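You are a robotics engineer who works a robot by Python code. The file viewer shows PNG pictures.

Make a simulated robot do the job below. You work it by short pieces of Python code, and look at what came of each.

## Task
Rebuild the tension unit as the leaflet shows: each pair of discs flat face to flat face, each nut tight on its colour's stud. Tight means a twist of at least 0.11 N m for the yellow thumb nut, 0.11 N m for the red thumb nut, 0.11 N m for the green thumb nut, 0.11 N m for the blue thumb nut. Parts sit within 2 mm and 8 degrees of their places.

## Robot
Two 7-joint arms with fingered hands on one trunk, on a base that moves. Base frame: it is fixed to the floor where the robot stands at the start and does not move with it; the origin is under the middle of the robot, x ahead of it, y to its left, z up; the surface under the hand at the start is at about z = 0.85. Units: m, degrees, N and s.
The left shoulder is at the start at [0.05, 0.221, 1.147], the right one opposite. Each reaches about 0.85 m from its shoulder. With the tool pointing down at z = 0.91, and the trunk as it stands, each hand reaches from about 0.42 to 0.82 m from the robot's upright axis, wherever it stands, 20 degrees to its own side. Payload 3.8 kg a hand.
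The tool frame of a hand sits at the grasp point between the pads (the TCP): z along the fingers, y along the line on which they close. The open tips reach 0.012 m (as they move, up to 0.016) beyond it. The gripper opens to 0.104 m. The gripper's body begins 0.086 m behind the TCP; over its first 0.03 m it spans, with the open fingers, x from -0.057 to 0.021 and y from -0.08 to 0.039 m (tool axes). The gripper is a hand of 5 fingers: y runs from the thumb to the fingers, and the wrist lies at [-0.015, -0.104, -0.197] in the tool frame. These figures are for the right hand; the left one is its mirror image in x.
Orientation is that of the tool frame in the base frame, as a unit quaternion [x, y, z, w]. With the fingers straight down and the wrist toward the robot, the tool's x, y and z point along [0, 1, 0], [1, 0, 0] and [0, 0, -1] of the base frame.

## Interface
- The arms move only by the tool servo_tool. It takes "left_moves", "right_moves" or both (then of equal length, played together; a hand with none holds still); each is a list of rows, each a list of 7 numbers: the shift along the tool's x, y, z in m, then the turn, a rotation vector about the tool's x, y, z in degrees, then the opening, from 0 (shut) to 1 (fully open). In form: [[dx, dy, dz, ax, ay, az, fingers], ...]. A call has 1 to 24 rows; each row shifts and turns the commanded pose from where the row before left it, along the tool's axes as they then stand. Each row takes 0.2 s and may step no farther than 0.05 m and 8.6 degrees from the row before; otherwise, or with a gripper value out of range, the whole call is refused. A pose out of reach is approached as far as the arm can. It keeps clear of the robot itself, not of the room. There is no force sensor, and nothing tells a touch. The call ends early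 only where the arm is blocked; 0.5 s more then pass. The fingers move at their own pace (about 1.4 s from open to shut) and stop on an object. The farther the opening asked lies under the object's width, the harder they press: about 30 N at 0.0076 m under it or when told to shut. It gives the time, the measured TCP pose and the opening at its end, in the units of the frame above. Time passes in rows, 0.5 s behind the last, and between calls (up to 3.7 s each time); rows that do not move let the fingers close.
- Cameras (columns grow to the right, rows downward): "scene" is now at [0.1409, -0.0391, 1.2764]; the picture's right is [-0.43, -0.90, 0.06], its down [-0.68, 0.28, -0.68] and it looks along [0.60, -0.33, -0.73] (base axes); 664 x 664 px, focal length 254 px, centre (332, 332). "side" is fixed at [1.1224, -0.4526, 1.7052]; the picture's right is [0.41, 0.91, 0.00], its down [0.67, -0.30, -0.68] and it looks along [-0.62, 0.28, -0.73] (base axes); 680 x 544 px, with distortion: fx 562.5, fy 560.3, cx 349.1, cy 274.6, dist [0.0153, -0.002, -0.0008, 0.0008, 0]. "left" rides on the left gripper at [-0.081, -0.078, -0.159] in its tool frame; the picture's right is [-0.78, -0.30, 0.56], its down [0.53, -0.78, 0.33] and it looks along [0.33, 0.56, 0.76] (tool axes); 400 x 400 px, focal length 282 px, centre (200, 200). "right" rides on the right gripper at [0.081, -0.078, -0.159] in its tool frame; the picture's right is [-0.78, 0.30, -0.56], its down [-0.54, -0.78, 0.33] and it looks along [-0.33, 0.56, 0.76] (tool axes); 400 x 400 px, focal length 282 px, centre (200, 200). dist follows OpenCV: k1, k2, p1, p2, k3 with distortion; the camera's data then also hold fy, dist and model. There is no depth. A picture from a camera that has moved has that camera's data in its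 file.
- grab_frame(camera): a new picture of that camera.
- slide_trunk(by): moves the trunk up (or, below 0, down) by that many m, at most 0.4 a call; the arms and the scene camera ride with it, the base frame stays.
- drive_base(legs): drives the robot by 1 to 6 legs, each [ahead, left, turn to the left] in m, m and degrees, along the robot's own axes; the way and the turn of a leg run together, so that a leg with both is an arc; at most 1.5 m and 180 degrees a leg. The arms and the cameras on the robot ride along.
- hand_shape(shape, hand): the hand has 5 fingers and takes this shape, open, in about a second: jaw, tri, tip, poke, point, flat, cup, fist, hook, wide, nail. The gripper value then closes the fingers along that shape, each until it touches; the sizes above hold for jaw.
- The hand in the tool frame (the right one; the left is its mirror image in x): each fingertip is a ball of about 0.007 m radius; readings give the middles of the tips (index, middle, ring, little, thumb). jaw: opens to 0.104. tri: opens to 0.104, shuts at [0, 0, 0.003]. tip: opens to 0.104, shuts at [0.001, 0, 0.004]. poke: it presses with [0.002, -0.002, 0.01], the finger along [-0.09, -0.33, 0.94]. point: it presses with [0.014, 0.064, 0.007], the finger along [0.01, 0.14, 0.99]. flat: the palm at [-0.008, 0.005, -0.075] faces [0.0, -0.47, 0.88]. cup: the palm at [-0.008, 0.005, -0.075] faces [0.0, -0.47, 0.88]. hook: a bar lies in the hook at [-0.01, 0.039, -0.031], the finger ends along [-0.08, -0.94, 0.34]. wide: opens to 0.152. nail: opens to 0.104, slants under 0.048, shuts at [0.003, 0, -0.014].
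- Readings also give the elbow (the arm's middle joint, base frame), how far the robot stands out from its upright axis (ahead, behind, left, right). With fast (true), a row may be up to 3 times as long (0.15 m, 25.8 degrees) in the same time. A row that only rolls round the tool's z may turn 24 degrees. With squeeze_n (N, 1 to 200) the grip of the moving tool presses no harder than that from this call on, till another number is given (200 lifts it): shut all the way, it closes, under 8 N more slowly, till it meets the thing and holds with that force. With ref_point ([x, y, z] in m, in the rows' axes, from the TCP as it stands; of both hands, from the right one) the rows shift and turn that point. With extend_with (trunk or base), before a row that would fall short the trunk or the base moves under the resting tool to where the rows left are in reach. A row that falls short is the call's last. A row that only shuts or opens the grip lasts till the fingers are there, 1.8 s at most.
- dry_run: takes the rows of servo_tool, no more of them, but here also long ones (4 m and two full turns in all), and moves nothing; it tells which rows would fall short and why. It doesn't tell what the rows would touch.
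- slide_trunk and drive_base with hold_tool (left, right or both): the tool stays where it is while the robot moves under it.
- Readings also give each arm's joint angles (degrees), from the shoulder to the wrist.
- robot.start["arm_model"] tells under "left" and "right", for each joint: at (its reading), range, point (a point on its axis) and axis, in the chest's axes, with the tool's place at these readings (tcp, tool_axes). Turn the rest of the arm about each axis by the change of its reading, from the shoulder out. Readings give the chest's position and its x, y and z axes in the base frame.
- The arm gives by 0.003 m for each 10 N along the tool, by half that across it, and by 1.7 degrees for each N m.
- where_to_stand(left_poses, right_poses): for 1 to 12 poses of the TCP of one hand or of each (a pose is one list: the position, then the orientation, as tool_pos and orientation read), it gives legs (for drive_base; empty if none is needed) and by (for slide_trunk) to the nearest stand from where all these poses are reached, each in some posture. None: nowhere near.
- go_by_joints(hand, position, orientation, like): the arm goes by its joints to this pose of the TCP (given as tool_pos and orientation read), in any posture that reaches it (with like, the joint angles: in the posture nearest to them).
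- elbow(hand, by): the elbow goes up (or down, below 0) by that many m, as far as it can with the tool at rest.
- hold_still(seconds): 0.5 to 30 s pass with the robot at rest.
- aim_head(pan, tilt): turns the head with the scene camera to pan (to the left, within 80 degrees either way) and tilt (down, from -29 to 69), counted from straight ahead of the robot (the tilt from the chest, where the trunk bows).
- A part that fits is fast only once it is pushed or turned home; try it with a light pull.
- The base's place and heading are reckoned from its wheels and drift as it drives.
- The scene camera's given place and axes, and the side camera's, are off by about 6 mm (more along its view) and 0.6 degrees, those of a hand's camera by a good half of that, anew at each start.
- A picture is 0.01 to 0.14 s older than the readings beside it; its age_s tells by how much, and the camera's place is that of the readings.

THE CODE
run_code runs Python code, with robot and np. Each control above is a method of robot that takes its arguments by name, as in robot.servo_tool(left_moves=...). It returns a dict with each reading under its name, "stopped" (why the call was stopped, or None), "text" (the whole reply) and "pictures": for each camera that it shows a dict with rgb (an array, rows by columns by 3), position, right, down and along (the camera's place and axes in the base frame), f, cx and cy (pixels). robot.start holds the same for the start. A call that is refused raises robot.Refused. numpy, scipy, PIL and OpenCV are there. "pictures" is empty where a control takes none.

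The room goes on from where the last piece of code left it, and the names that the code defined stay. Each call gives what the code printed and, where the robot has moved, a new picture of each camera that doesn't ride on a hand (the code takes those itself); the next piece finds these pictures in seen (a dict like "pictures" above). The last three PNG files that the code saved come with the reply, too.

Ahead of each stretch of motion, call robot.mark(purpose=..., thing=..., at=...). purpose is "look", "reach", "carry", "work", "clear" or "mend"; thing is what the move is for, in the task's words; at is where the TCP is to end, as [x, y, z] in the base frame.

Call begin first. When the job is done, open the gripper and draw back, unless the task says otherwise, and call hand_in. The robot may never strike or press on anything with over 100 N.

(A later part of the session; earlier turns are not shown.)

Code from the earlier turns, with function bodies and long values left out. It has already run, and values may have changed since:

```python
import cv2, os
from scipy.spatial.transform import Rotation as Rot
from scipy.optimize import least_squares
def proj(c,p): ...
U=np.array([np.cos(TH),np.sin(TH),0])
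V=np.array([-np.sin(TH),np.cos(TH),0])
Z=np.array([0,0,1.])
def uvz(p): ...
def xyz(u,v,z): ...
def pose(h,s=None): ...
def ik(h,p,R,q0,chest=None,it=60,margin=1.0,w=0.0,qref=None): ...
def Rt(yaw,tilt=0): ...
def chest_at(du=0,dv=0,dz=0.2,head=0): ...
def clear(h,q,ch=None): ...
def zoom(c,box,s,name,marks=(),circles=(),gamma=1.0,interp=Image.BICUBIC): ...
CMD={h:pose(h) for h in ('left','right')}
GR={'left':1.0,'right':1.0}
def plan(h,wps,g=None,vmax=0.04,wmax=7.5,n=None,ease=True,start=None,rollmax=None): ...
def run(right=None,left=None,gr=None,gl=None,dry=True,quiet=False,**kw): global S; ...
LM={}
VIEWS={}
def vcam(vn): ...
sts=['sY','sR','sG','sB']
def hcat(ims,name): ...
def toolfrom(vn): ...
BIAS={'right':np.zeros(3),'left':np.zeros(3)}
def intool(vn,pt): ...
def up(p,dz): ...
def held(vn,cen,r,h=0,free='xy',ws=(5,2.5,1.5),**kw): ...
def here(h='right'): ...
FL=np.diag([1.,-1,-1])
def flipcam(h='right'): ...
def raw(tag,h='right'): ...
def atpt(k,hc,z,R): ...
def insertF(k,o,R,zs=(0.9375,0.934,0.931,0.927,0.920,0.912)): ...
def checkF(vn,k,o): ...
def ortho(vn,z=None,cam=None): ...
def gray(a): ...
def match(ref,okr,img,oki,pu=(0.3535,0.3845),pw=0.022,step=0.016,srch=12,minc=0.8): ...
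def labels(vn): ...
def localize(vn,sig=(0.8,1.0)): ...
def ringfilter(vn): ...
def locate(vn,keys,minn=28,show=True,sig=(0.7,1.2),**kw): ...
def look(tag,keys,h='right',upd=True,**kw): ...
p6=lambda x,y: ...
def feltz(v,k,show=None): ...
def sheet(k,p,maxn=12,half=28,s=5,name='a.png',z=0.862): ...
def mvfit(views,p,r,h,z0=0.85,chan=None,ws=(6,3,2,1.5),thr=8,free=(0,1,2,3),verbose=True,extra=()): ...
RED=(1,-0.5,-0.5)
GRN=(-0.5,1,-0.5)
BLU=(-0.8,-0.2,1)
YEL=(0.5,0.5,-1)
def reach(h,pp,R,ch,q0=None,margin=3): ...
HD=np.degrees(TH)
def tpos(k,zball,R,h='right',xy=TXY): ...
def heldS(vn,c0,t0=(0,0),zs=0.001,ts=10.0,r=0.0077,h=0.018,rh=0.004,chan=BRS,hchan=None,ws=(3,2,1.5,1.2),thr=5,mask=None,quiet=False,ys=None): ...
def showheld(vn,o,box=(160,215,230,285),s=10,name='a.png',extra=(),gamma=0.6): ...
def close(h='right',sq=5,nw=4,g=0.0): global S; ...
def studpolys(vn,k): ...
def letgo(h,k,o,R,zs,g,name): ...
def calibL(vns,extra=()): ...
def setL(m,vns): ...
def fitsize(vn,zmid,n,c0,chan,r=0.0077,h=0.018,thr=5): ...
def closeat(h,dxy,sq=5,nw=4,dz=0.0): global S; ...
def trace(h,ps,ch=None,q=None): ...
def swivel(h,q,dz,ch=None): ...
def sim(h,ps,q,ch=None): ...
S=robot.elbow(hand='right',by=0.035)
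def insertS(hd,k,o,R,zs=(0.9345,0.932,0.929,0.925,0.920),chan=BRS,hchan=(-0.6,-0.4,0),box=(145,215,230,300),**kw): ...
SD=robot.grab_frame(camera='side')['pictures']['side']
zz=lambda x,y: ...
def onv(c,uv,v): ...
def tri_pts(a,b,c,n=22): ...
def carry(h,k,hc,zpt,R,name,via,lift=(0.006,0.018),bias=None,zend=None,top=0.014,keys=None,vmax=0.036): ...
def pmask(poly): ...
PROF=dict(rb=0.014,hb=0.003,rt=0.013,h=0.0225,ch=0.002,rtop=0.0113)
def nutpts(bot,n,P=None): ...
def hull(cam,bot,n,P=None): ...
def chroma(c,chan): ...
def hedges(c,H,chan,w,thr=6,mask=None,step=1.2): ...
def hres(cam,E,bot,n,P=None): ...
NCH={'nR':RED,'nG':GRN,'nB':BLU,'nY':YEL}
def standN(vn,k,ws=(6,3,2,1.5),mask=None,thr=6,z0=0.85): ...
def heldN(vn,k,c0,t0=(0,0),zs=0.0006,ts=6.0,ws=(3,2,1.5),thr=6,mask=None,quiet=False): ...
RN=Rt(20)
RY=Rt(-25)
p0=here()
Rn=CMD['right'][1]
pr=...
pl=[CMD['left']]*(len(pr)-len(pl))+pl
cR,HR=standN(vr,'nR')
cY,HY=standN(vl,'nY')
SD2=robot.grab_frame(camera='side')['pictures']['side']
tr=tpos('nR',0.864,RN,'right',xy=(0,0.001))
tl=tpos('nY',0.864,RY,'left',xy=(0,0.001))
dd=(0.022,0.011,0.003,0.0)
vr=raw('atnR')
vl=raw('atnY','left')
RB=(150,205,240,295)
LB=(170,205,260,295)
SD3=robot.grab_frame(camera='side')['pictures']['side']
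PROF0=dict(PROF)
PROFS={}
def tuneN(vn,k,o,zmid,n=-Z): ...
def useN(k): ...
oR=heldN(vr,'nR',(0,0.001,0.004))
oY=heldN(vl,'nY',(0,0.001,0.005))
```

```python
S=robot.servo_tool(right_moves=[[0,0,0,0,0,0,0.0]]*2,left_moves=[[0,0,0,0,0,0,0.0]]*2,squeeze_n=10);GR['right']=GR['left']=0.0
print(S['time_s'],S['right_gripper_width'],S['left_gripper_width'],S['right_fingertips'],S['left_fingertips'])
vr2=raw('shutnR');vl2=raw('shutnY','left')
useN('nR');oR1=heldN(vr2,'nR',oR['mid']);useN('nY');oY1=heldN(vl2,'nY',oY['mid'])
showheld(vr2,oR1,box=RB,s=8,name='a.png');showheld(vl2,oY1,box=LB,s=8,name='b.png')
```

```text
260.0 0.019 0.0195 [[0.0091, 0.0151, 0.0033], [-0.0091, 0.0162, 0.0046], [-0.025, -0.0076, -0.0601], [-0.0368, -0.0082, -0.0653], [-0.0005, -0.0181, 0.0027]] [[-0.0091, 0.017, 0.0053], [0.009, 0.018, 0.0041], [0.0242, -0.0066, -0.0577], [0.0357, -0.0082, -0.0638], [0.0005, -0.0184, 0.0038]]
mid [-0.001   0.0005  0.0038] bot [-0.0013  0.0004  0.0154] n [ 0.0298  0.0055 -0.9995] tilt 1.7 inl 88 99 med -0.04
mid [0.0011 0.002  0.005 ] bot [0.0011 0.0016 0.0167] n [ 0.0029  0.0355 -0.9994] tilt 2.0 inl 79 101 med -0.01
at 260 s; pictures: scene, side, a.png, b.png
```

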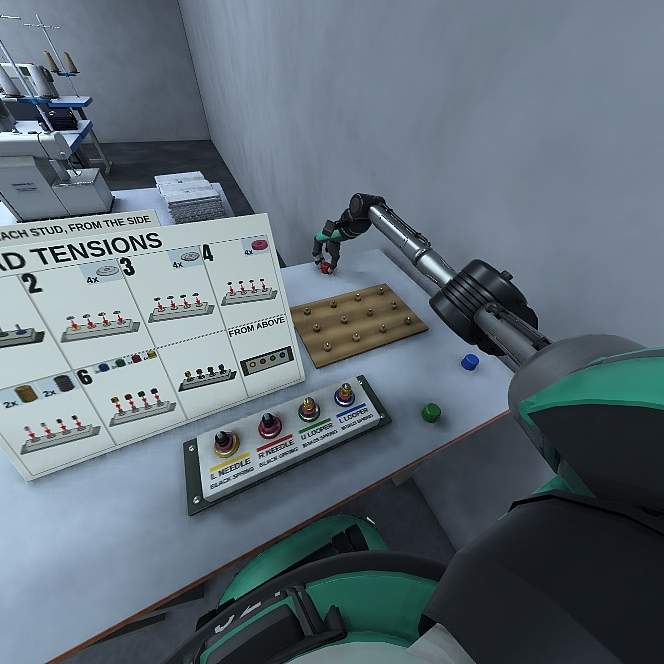

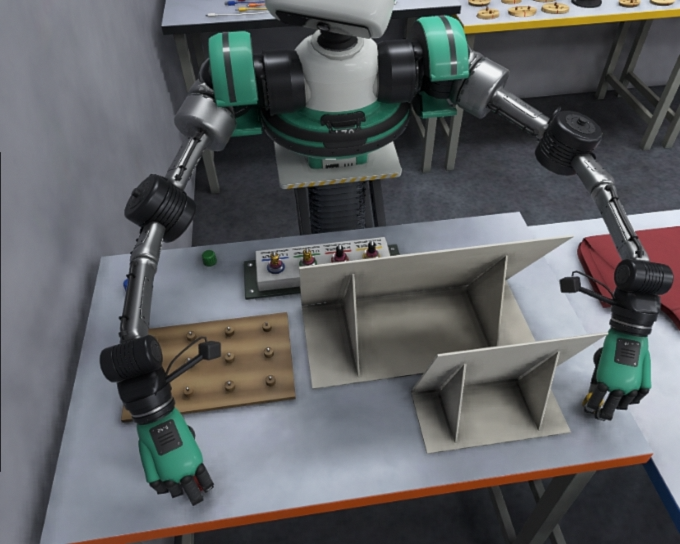

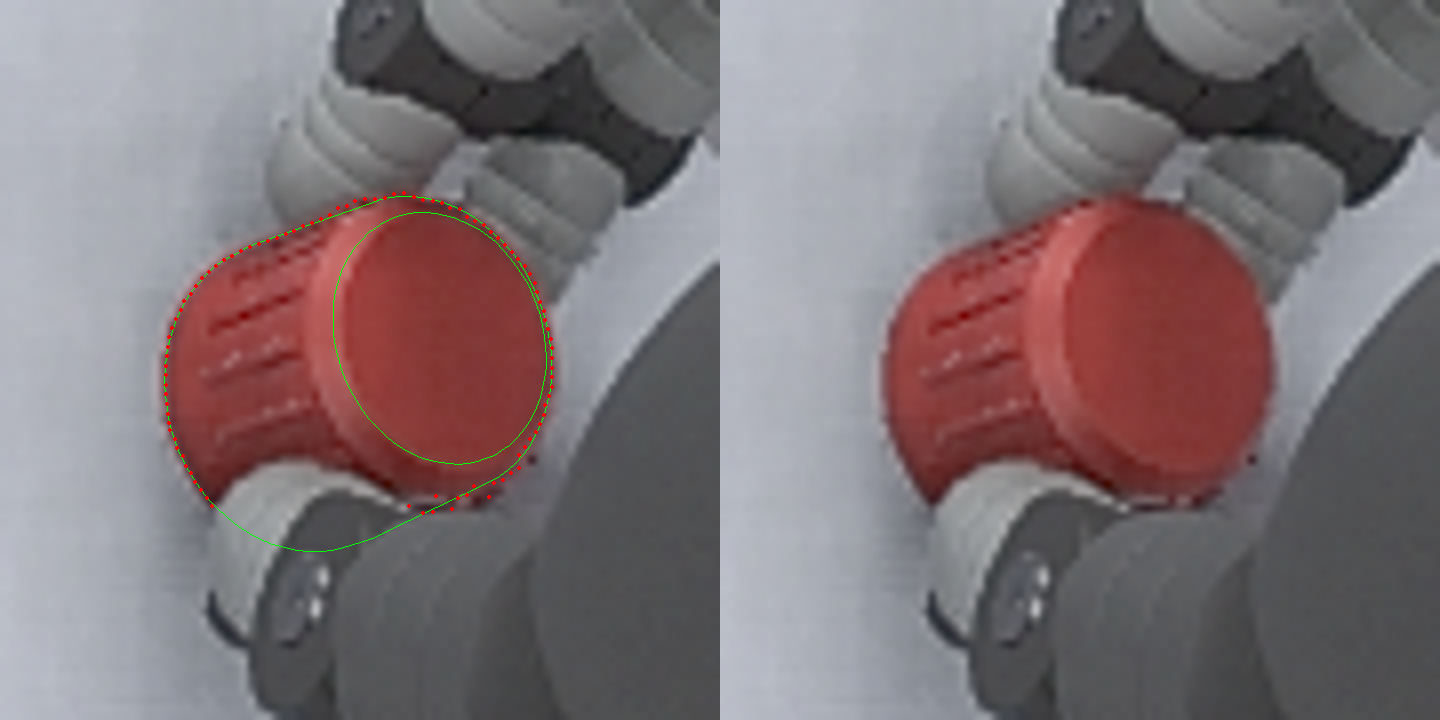

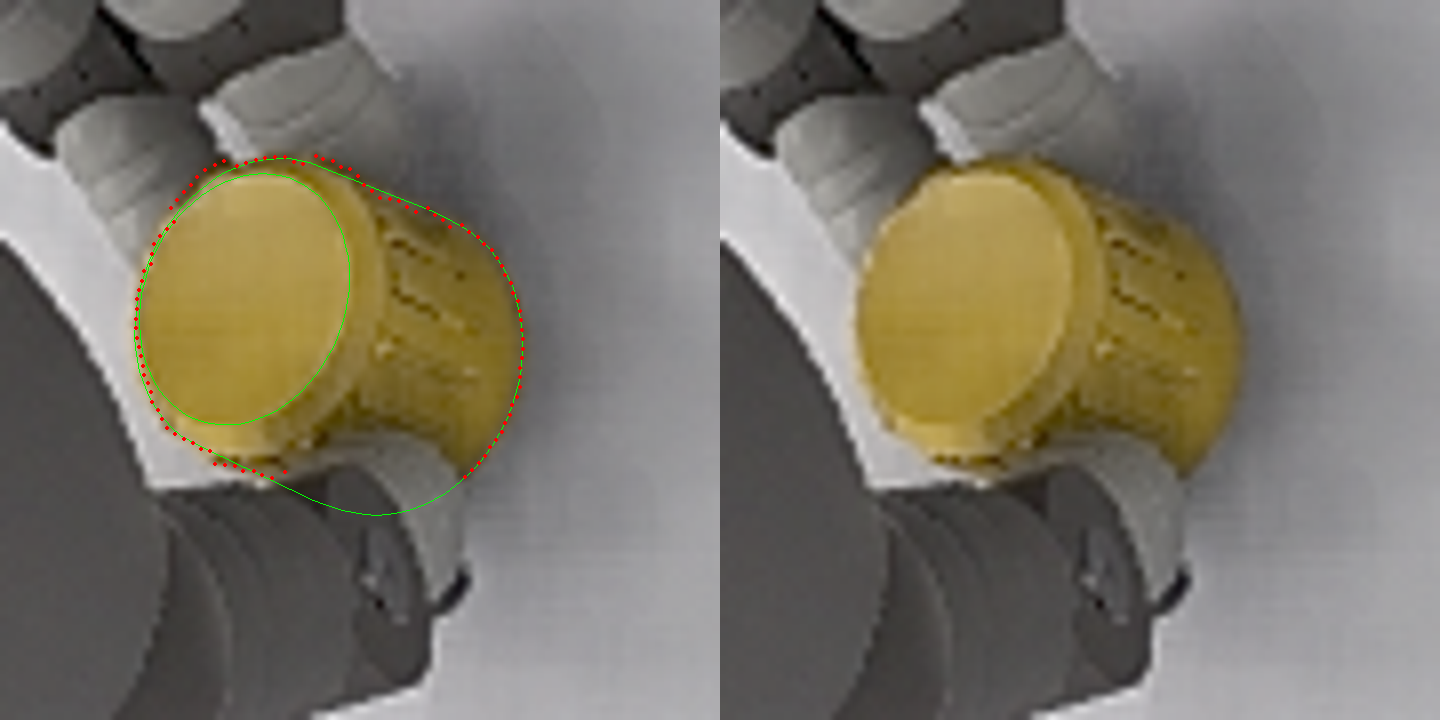

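```python
pr0=here();pl0=here('left')
pr=[(up(pr0,0.006),RN),(up(pr0,0.02),RN)];pr+=plan('right',[(xyz(0.77,-0.31,0.92),Rt(24)),(xyz(0.58,-0.25,0.965),Rt(50))],start=pr[-1],n=9)
pl=[(up(pl0,0.006),RY),(pl0+xyz(0,0.012,0.014),RY)];pl+=plan('left',[(xyz(0.765,0.39,0.893),RY),(xyz(0.69,0.425,0.915),Rt(-28)),(xyz(0.50,0.40,0.955),Rt(-30))],start=pl[-1],n=9)
print(len(pr),len(pl))
qr,*a=sim('right',pr,np.array(S['right_joint angles']));print(qr.round(),a)
ql,*a=sim('left',pl,np.array(S['left_joint angles']));print(ql.round(),a)
for dz in np.linspace(0.02,0.22,11):
    ch=chest_at(0.0908,0.0006,dz,HD);qr,*a=sim('right',pr[-1:],qr,ch);ql,*b=sim('left',pl[-1:],ql,ch)
print(qr.round(),a,ql.round(),b)
def sweep(h,q,ch,k,y0,p_from,z=0.94):
    P=np.r_[LM[k]['c'][:2],z];ps=plan(h,[(P,Rt(y0))],start=p_from);q=sim(h,ps,q,ch)[0];out={}
    for sg in (-1,1):
        qq=q.copy();y=y0
        while abs(y-y0)<220:
            q2,e,pts=ik(h,P,Rt(y+5*sg),qq,ch,margin=4,it=25)
            if e>5e-4: break
            y+=5*sg;dq=np.abs(q2-qq).max();qq=q2
            if y%20==0: out[y]=(qq.round().astype(int).tolist(),clear(h,qq,ch),round(dq,1))
    for y in sorted(out): print('   ',y,out[y])
for k in ('sR','sB'):
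    print(k);sweep('right',qr,ch,k,60,pr[-1])
print('left sY');sweep('left',ql,ch,'sY',-40,pl[-1])
```

```text
11 11
[ 47.  68. -29. 112.  89. -72. -17.] [(0.044, 'upper', array([ 0.58, -0.25,  0.96])), np.float64(0.0), np.float64(1.05), array([ 0.24, -0.49,  1.07])]
[ 73. 107. -69. 119. 109. -49. -23.] [(0.027, 'cam', array([0.78, 0.35, 0.88])), np.float64(0.0001), np.float64(1.09), array([0.09, 0.51, 1.18])]
[ 30.  53. -43.  88.  79. -51. -36.] [(0.075, 'fing', array([ 0.58, -0.25,  0.96])), np.float64(0.0), np.float64(1.218), array([ 0.22, -0.44,  1.22])] [ 55.  84. -90.  97. 105. -22. -34.] [(0.076, 'fing', array([0.5 , 0.4 , 0.96])), np.float64(0.0), np.float64(1.339), array([0.15, 0.51, 1.34])]
sR
    -80 ([-7, -19, -34, 97, -57, -111, 99], (np.float64(0.11), 'cam'), np.float64(3.9))
    -60 ([-4, -4, -44, 104, -44, -109, 91], (np.float64(0.104), 'fing'), np.float64(3.1))
    -40 ([-5, 5, -48, 112, -38, -101, 79], (np.float64(0.096), 'fing'), np.float64(3.0))
    -20 ([-5, 14, -49, 118, -29, -91, 67], (np.float64(0.092), 'fing'), np.float64(3.1))
    0 ([-3, 24, -49, 123, -17, -80, 54], (np.float64(0.092), 'fing'), np.float64(3.6))
    20 ([1, 33, -49, 124, -1, -69, 40], (np.float64(0.082), 'fing'), np.float64(4.3))
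    40 ([8, 40, -52, 123, 17, -59, 22], (np.float64(0.077), 'fing'), np.float64(5.3))
    80 ([26, 45, -61, 114, 60, -53, -28], (np.float64(0.083), 'fing'), np.float64(6.8))
    100 ([32, 42, -63, 106, 76, -60, -53], (np.float64(0.093), 'fing'), np.float64(5.7))
    120 ([38, 37, -66, 99, 84, -72, -73], (np.float64(0.079), 'wrist'), np.float64(4.6))
    140 ([43, 31, -69, 91, 88, -83, -89], (np.float64(0.057), 'wrist'), np.float64(4.0))
    160 ([47, 25, -73, 85, 88, -93, -105], (np.float64(0.045), 'wrist'), np.float64(3.7))
    180 ([51, 20, -78, 81, 86, -101, -119], (np.float64(0.043), 'wrist'), np.float64(3.6))
    200 ([54, 15, -84, 79, 83, -107, -134], (np.float64(0.052), 'wrist'), np.float64(3.5))
    220 ([57, 12, -90, 80, 79, -110, -148], (np.float64(0.064), 'cam'), np.float64(3.4))
    240 ([61, 10, -97, 84, 74, -111, -161], (np.float64(0.067), 'cam'), np.float64(3.2))
sB
    -100 ([-9, -18, -15, 107, -57, -111, 98], (np.float64(0.084), 'cam'), np.float64(4.0))
    -80 ([-10, 0, -27, 114, -43, -111, 93], (np.float64(0.111), 'cam'), np.float64(5.4))
    -60 ([-10, 15, -33, 120, -31, -105, 87], (np.float64(0.12), 'fing'), np.float64(2.6))
    -40 ([-12, 25, -34, 126, -24, -94, 77], (np.float64(0.112), 'fing'), np.float64(3.1))
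    -20 ([-14, 36, -33, 130, -14, -81, 67], (np.float64(0.103), 'fing'), np.float64(3.5))
    0 ([-14, 47, -33, 131, -2, -67, 56], (np.float64(0.099), 'fing'), np.float64(3.7))
    20 ([-10, 58, -34, 130, 13, -52, 41], (np.float64(0.071), 'upper'), np.float64(4.8))
    40 ([-1, 66, -40, 127, 34, -40, 17], (np.float64(0.051), 'upper'), np.float64(8.1))
    80 ([17, 65, -50, 115, 82, -47, -50], (np.float64(0.055), 'upper'), np.float64(6.9))
    100 ([23, 59, -51, 108, 90, -61, -72], (np.float64(0.07), 'upper'), np.float64(4.7))
    120 ([29, 53, -54, 102, 92, -76, -88], (np.float64(0.09), 'upper'), np.float64(3.8))
    140 ([35, 48, -58, 96, 91, -88, -102], (np.float64(0.111), 'upper'), np.float64(3.5))
    160 ([40, 43, -63, 93, 88, -98, -116], (np.float64(0.079), 'wrist'), np.float64(3.4))
    180 ([44, 39, -69, 92, 83, -106, -129], (np.float64(0.057), 'wrist'), np.float64(3.4))
    200 ([47, 36, -75, 93, 77, -111, -143], (np.float64(0.056), 'wrist'), np.float64(3.4))
    220 ([54, 35, -86, 96, 74, -111, -155], (np.float64(0.074), 'wrist'), np.float64(3.1))
    240 ([59, 34, -94, 101, 67, -111, -168], (np.float64(0.068), 'cam'), np.float64(3.2))
left sY
    -240 ([77, 3, -116, 81, 94, -96, -159], (np.float64(0.067), 'cam'), np.float64(2.9))
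    -220 ([75, 6, -112, 77, 101, -95, -147], (np.float64(0.063), 'cam'), np.float64(3.1))
    -200 ([73, 10, -109, 77, 106, -90, -135], (np.float64(0.052), 'wrist'), np.float64(3.3))
    -180 ([72, 16, -106, 79, 110, -83, -121], (np.float64(0.043), 'wrist'), np.float64(3.4))
    -160 ([71, 23, -104, 84, 112, -74, -107], (np.float64(0.045), 'wrist'), np.float64(3.7))
    -140 ([70, 30, -104, 90, 112, -62, -92], (np.float64(0.057), 'wrist'), np.float64(4.1))
    -120 ([69, 37, -105, 98, 107, -49, -74], (np.float64(0.079), 'wrist'), np.float64(5.4))
    -100 ([71, 42, -109, 106, 95, -35, -48], (np.float64(0.093), 'fing'), np.float64(8.8))
    -80 ([67, 46, -107, 113, 65, -30, -8], (np.float64(0.082), 'fing'), np.float64(9.8))
    -60 ([54, 49, -96, 119, 36, -39, 26], (np.float64(0.077), 'fing'), np.float64(6.9))
    -20 ([37, 42, -86, 123, 6, -70, 70], (np.float64(0.082), 'fing'), np.float64(4.2))
    0 ([33, 35, -83, 121, 0, -86, 84], (np.float64(0.092), 'fing'), np.float64(4.0))
    20 ([29, 27, -79, 116, -4, -101, 97], (np.float64(0.092), 'fing'), np.float64(3.4))
    40 ([16, 15, -66, 110, -16, -111, 99], (np.float64(0.096), 'fing'), np.float64(10.6))
    60 ([-1, -5, -47, 102, -43, -111, 94], (np.float64(0.103), 'fing'), np.float64(4.8))
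at 260 s; pictures: none, as the robot has not moved
```

```python
robot.mark(purpose='carry',thing='red thumb nut and yellow thumb nut',at=[float(x) for x in np.round(np.r_[LM['sR']['c'][:2],0.94],3)])
run(right=pr,left=pl)
S=robot.slide_trunk(by=0.21,hold_tool='both');print(S['stopped'],S['time_s'],S['chest position'],S['trunk travel left (down, up)'],S['right_joint angles'],S['left_joint angles'],S['right_gripper_width'],S['left_gripper_width'])
for h in ('left','right'):
    p,R=pose(h);print(h,uvz(p-CMD[h][0])*1e3,Rot.from_matrix(R@CMD[h][1].T).as_rotvec(degrees=True))
vr3=raw('midnR');vl3=raw('midnY','left')
useN('nR');oR2=heldN(vr3,'nR',oR1['mid']);useN('nY');oY2=heldN(vl3,'nY',oY1['mid'])
showheld(vr3,oR2,box=RB,s=8,name='a.png');showheld(vl3,oY2,box=LB,s=8,name='b.png')
```

```text
right t 263.2 uvz [ 0.5813 -0.2501  0.9638] err mm [ 1.3 -0.1 -1.2] deg [-0.21 -0.15  0.27] w 0.0183 q [48.7, 68.7, -30.7, 111.7, 89.7, -71.2, -17.5]
left t 263.2 uvz [0.4998 0.4011 0.9568] err mm [-0.2  1.1  1.8] deg [-0.32 -0.13  0.22] w 0.0196 q [74.2, 107.3, -69.2, 118.9, 109.0, -49.7, -23.2]
None 267.0 [0.0619, -0.0155, 1.3664] [-0.436, 0.02] [30.3, 54.5, -43.8, 89.4, 79.9, -50.4, -35.0] [54.7, 85.3, -88.9, 98.4, 104.1, -22.2, -33.2] 0.0183 0.0195
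left [-1.0842  1.5836  1.6   ] [ 0.1307 -0.3179 -0.0332]
right [ 0.4228 -0.3138 -3.2   ] [-0.1015  0.0532  0.2739]
mid [-0.0015 -0.0002  0.0033] bot [-0.0011 -0.0009  0.015 ] n [-0.0339  0.0608 -0.9976] tilt 4.0 inl 87 100 med -0.07
mid [0.0021 0.0021 0.0049] bot [0.0021 0.002  0.0167] n [-0.002   0.0071 -1.    ] tilt 0.4 inl 58 103 med -0.08
at 267 s; pictures: scene, side, a.png, b.png
```

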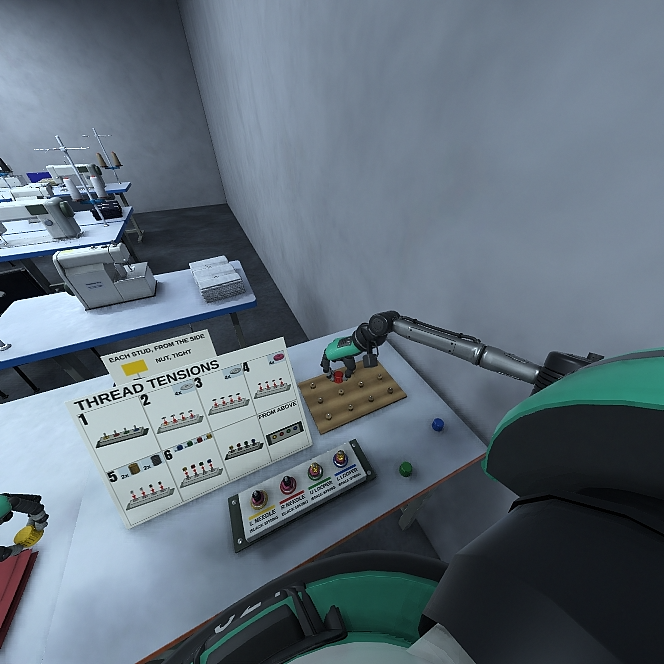

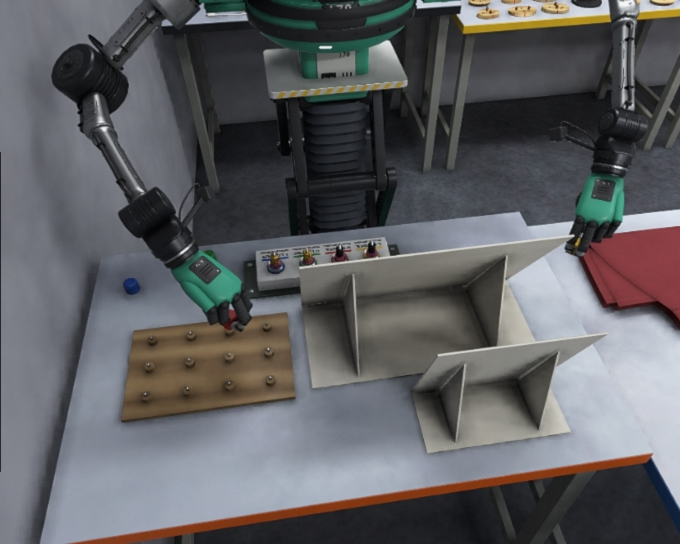

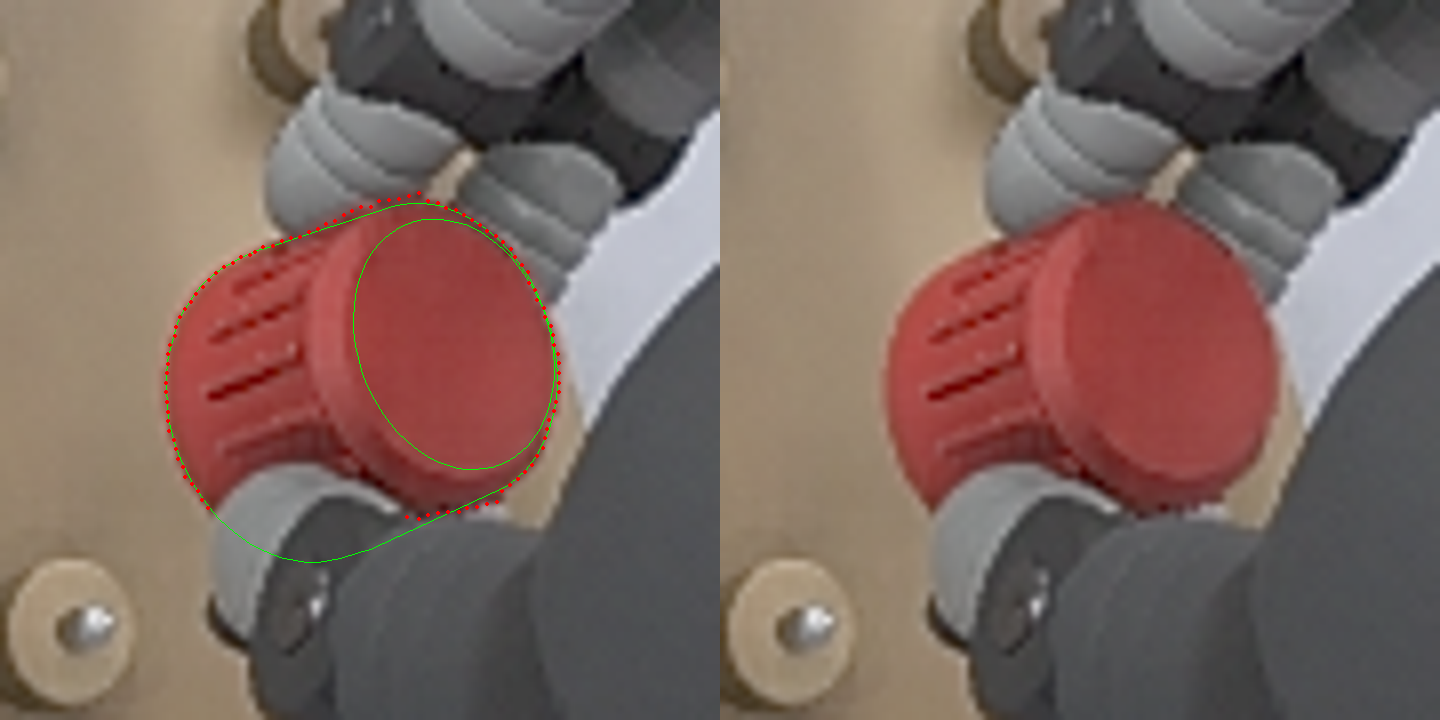

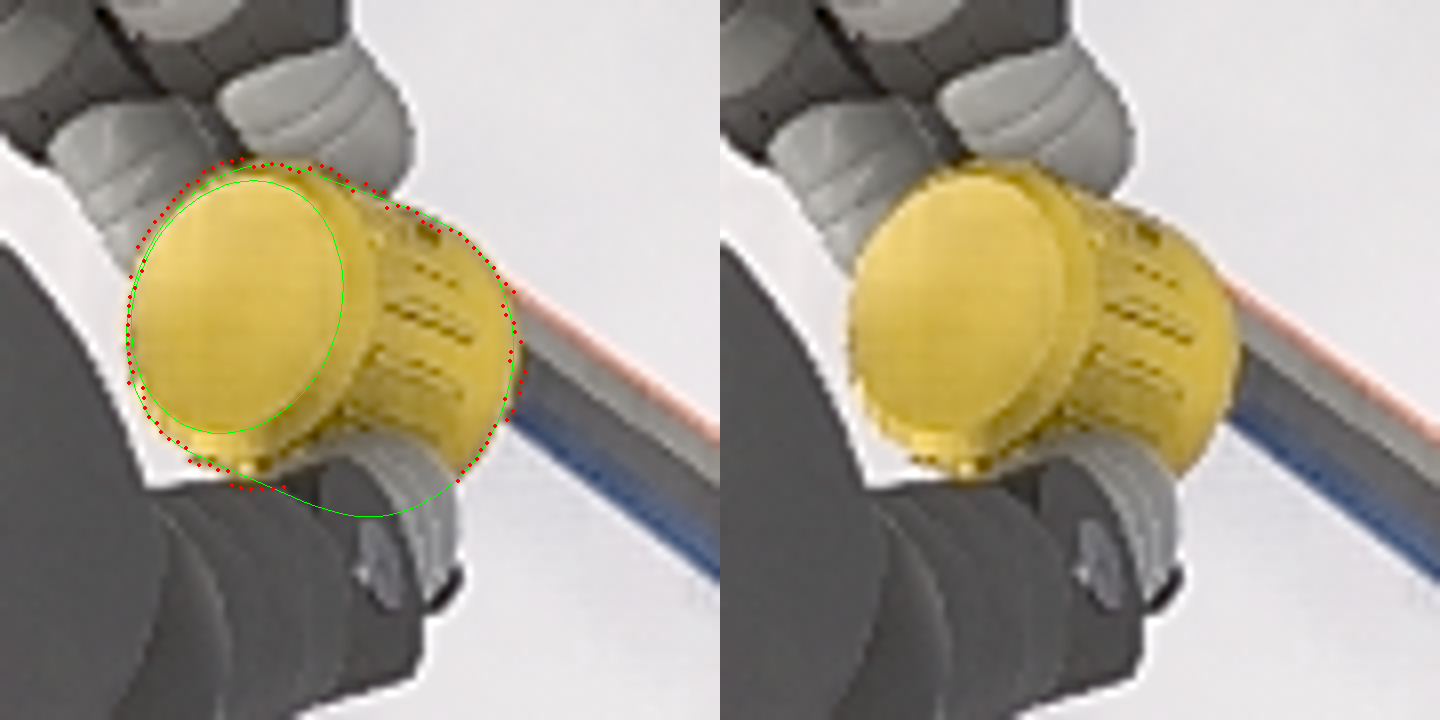

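```python
useN('nR');R150=Rt(150)
hcR=np.array([-0.0012,0.0002,0.0154])
via=[(xyz(0.46,-0.16,0.975),Rt(100))]
vn=carry('right','sR',hcR,0.938,R150,'red thumb nut on the red stud',via,lift=(),bias=np.array([0,0,-0.001]),zend=0.94)
o2=heldN(vn,'nR',oR1['mid'],ts=3)
p,R=toolfrom(vn);print('bot - stud',uvz(p+R@o2['bot']-LM['sR']['c']),'axis',uvz(R@o2['n']),S['right_fingertips'])
showheld(vn,o2,box=(135,205,235,305),s=8,extra=studpolys(vn,'sR'))
zoom(VIEWS[vn]['c'],(0,0,400,400),3,'b.png',gamma=0.8);
```

```text
18 [ 42.  29. -65.  92.  86. -92. -95.] 0.0 (np.float64(0.039), 'fing')
right t 270.9 uvz [ 0.4022 -0.0408  0.9514] err mm [-2.2 -0.6 -3. ] deg [-0.21 -0.09  0.07] w 0.0183 q [42.2, 28.6, -65.5, 92.1, 86.0, -92.0, -94.7]
sG [-0.1  0.1] 63 0.22 | 
r107_oversR labels 8 0.06 noise [ 2.3 -1.8  0.8  0.1 -0.5  0.6] tool [ 0.4049 -0.0419  0.9522] bias [ 0.5 -1.7 -2.2] rot [-0.1  -0.07  0.07]
stud tip in tool [-0.0024  0.0015  0.0197]
mid [-0.0016  0.0002  0.0038] bot [-0.0019  0.0003  0.0155] n [ 0.0218 -0.0035 -0.9998] tilt 1.3 inl 51 98 med -0.09
bot - stud [ 0.0008 -0.0011  0.0472] axis [-0.0096 -0.0193  0.9998] [[0.0099, 0.0132, 0.0042], [-0.0091, 0.0162, 0.0046], [-0.0246, -0.0043, -0.0662], [-0.037, -0.0063, -0.0705], [-0.0002, -0.0192, 0.0028]]
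at 271 s; pictures: scene, side, a.png, b.png
```

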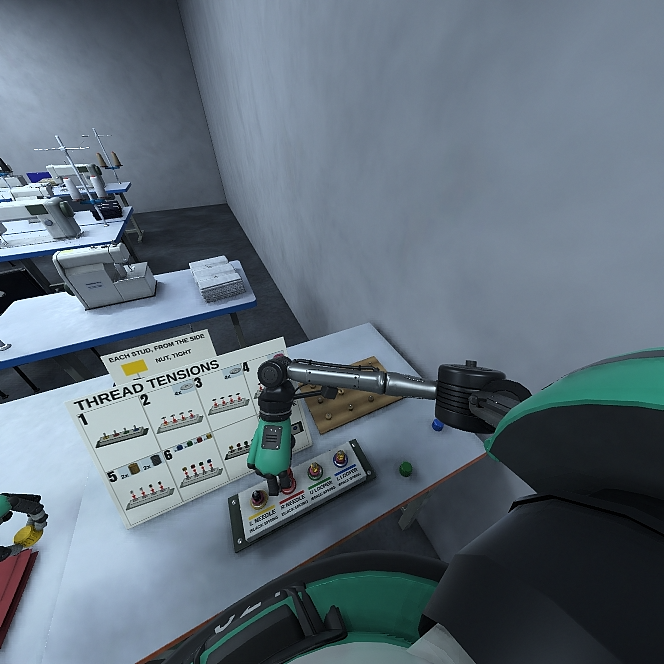

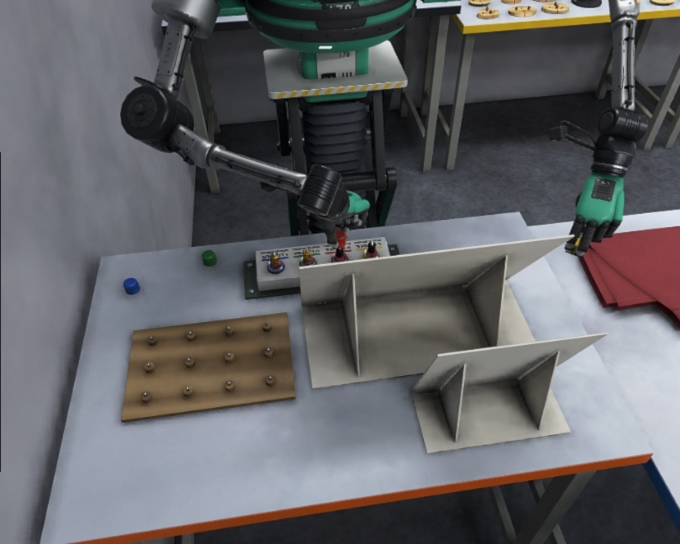

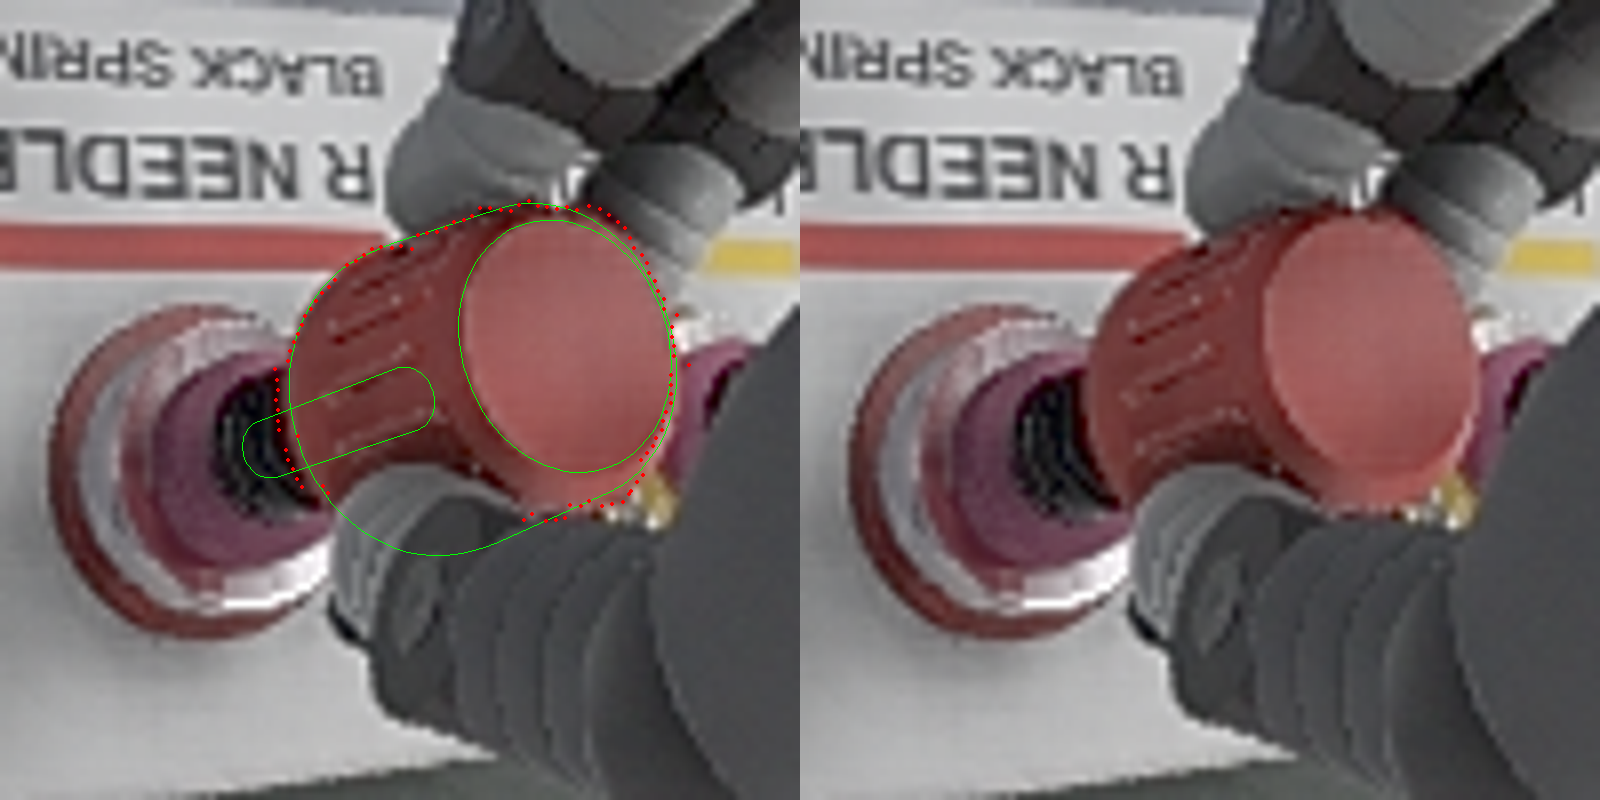

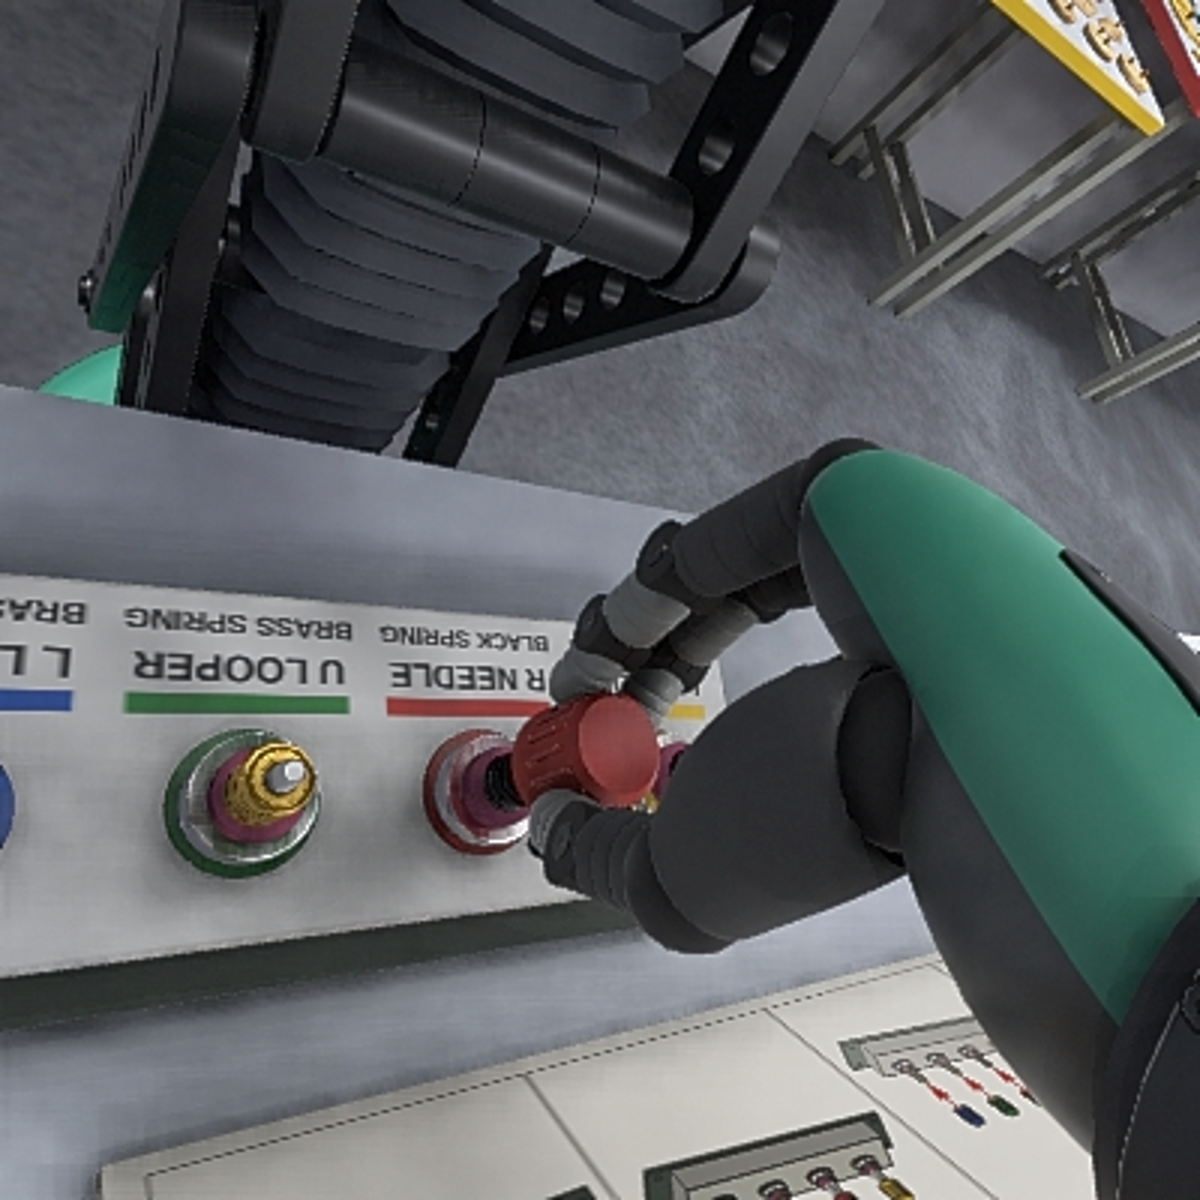

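```python
def topfit(vn,c0,r=0.0105):
    """flat top of the nut in tool axes, at fixed depth"""
    f=held(vn,c0,r,0,free='xy',ws=(2.5,1.5,1.2),thr=3);return f
def state(k,nk,o,h='right',show=True,name='a.png',tag='scr'):
    vn=look(tag+k,[s for s in sts if s!=k],h=h,upd=False,show=False,sig=(2,1.5))
    p,R=toolfrom(vn);cp,cR=CMD[h];o2=heldN(vn,nk,o['mid'],o['t']*0,ts=2,quiet=True,zs=0.0002)
    rv=Rot.from_matrix(R@cR.T).as_rotvec(degrees=True);rp,rR=pose(h)
    yaw=np.degrees(np.arctan2(R[:,1]@V,R[:,1]@U))
    print(vn,'t',S['time_s'],'yaw %.1f'%yaw,'labels',len(VIEWS[vn]['pts']),'tool',uvz(p),'bias',(uvz(p-cp)*1e3).round(1),'read',(uvz(rp-cp)*1e3).round(1),'rot',rv.round(2),'w',S[h+'_gripper_width'])
    print('   nut mid in tool',(o2['mid']*1e3).round(1),'n',o2['n'][:2].round(2),'stud in tool',(intool(vn,np.r_[LM[k]['c'][:2],p[2]-0.004])*1e3)[:2].round(1),'tips',np.round(np.array(S[h+'_fingertips'])[[0,1,4]]*1e3,1).tolist())
    if show: showheld(vn,o2,box=(135,205,235,305) if h=='right' else (175,200,275,300),s=8,extra=studpolys(vn,k),name=name)
    return vn,o2
hcR=np.array([-0.0014,0.0002,0.0154]);oR2=dict(oR1);oR2['mid']=np.array([-0.0014,0.0002,0.0038]);VREF=vn
run([(atpt('sR',hcR,z,R150)-BIAS['right'],R150) for z in (0.9355,0.933,0.9305,0.928)],dry=False,quiet=True)
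v,o=state('sR','nR',oR2)
```

```text
r108_scrsR t 272.1 yaw 150.1 labels 8 tool [ 0.4044 -0.0396  0.9446] bias [ 0.6 -0.8 -0.9] read [-0.6  0.7 -2.4] rot [-0.09 -0.05  0.09] w 0.0184
   nut mid in tool [-1.4  0.1  3.8] n [-0.01 -0.  ] stud in tool [-0.6 -0.2] tips [[9.9, 13.2, 4.2], [-8.7, 14.8, 3.5], [0.9, -19.1, 3.3]]
at 272 s; pictures: scene, side, a.png
```

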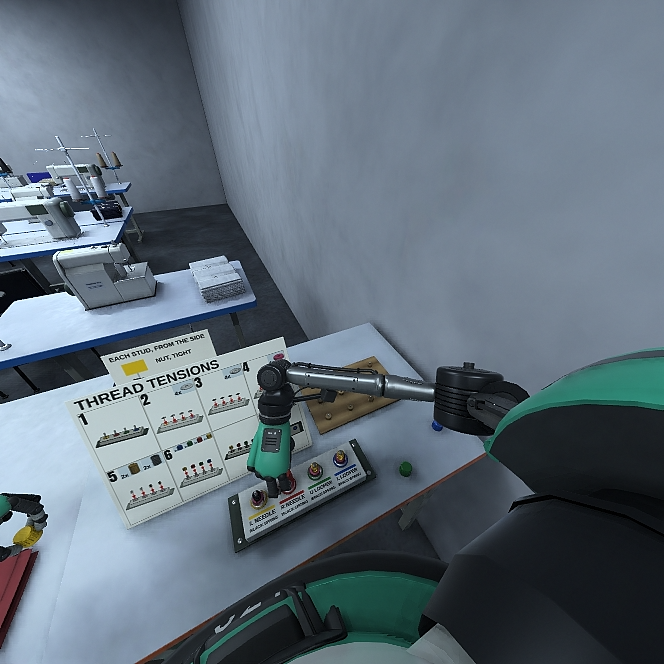

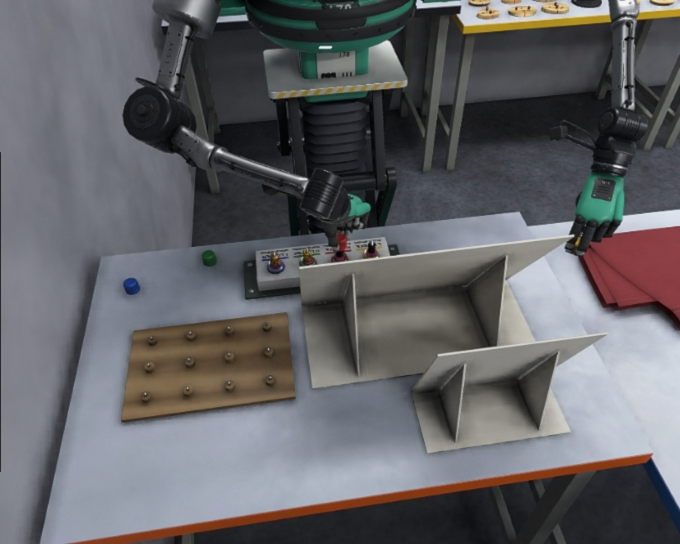

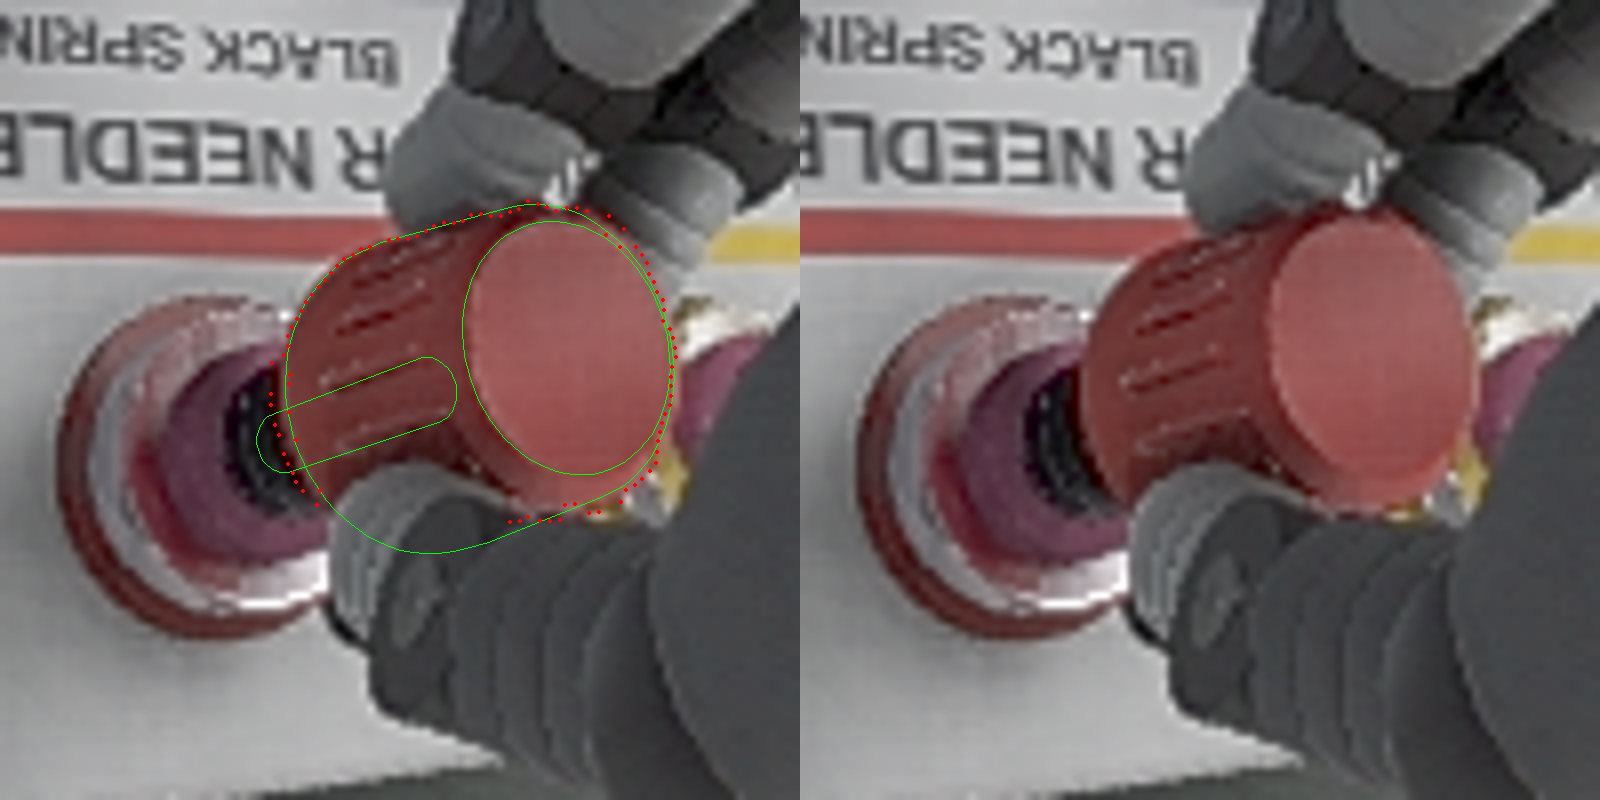

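```python
robot.mark(purpose='work',thing='screw the red thumb nut tight',at=[float(x) for x in np.round(np.r_[LM['sR']['c'][:2],0.938],3)])
run([(up(here(),-0.0025),R150)],dry=False,quiet=True)
v,o=state('sR','nR',oR2)
```

```text
r109_scrsR t 272.5 yaw 150.1 labels 8 tool [ 0.4045 -0.0397  0.9436] bias [ 0.7 -1.   0.6] read [ 0.1  1.2 -1.6] rot [-0.02 -0.07  0.08] w 0.0184
   nut mid in tool [-1.4 -0.   3.8] n [-0.01  0.01] stud in tool [-0.7 -0. ] tips [[9.9, 13.2, 4.2], [-8.7, 14.8, 3.5], [0.9, -19.1, 3.3]]
at 272 s; pictures: scene, side, a.png
```

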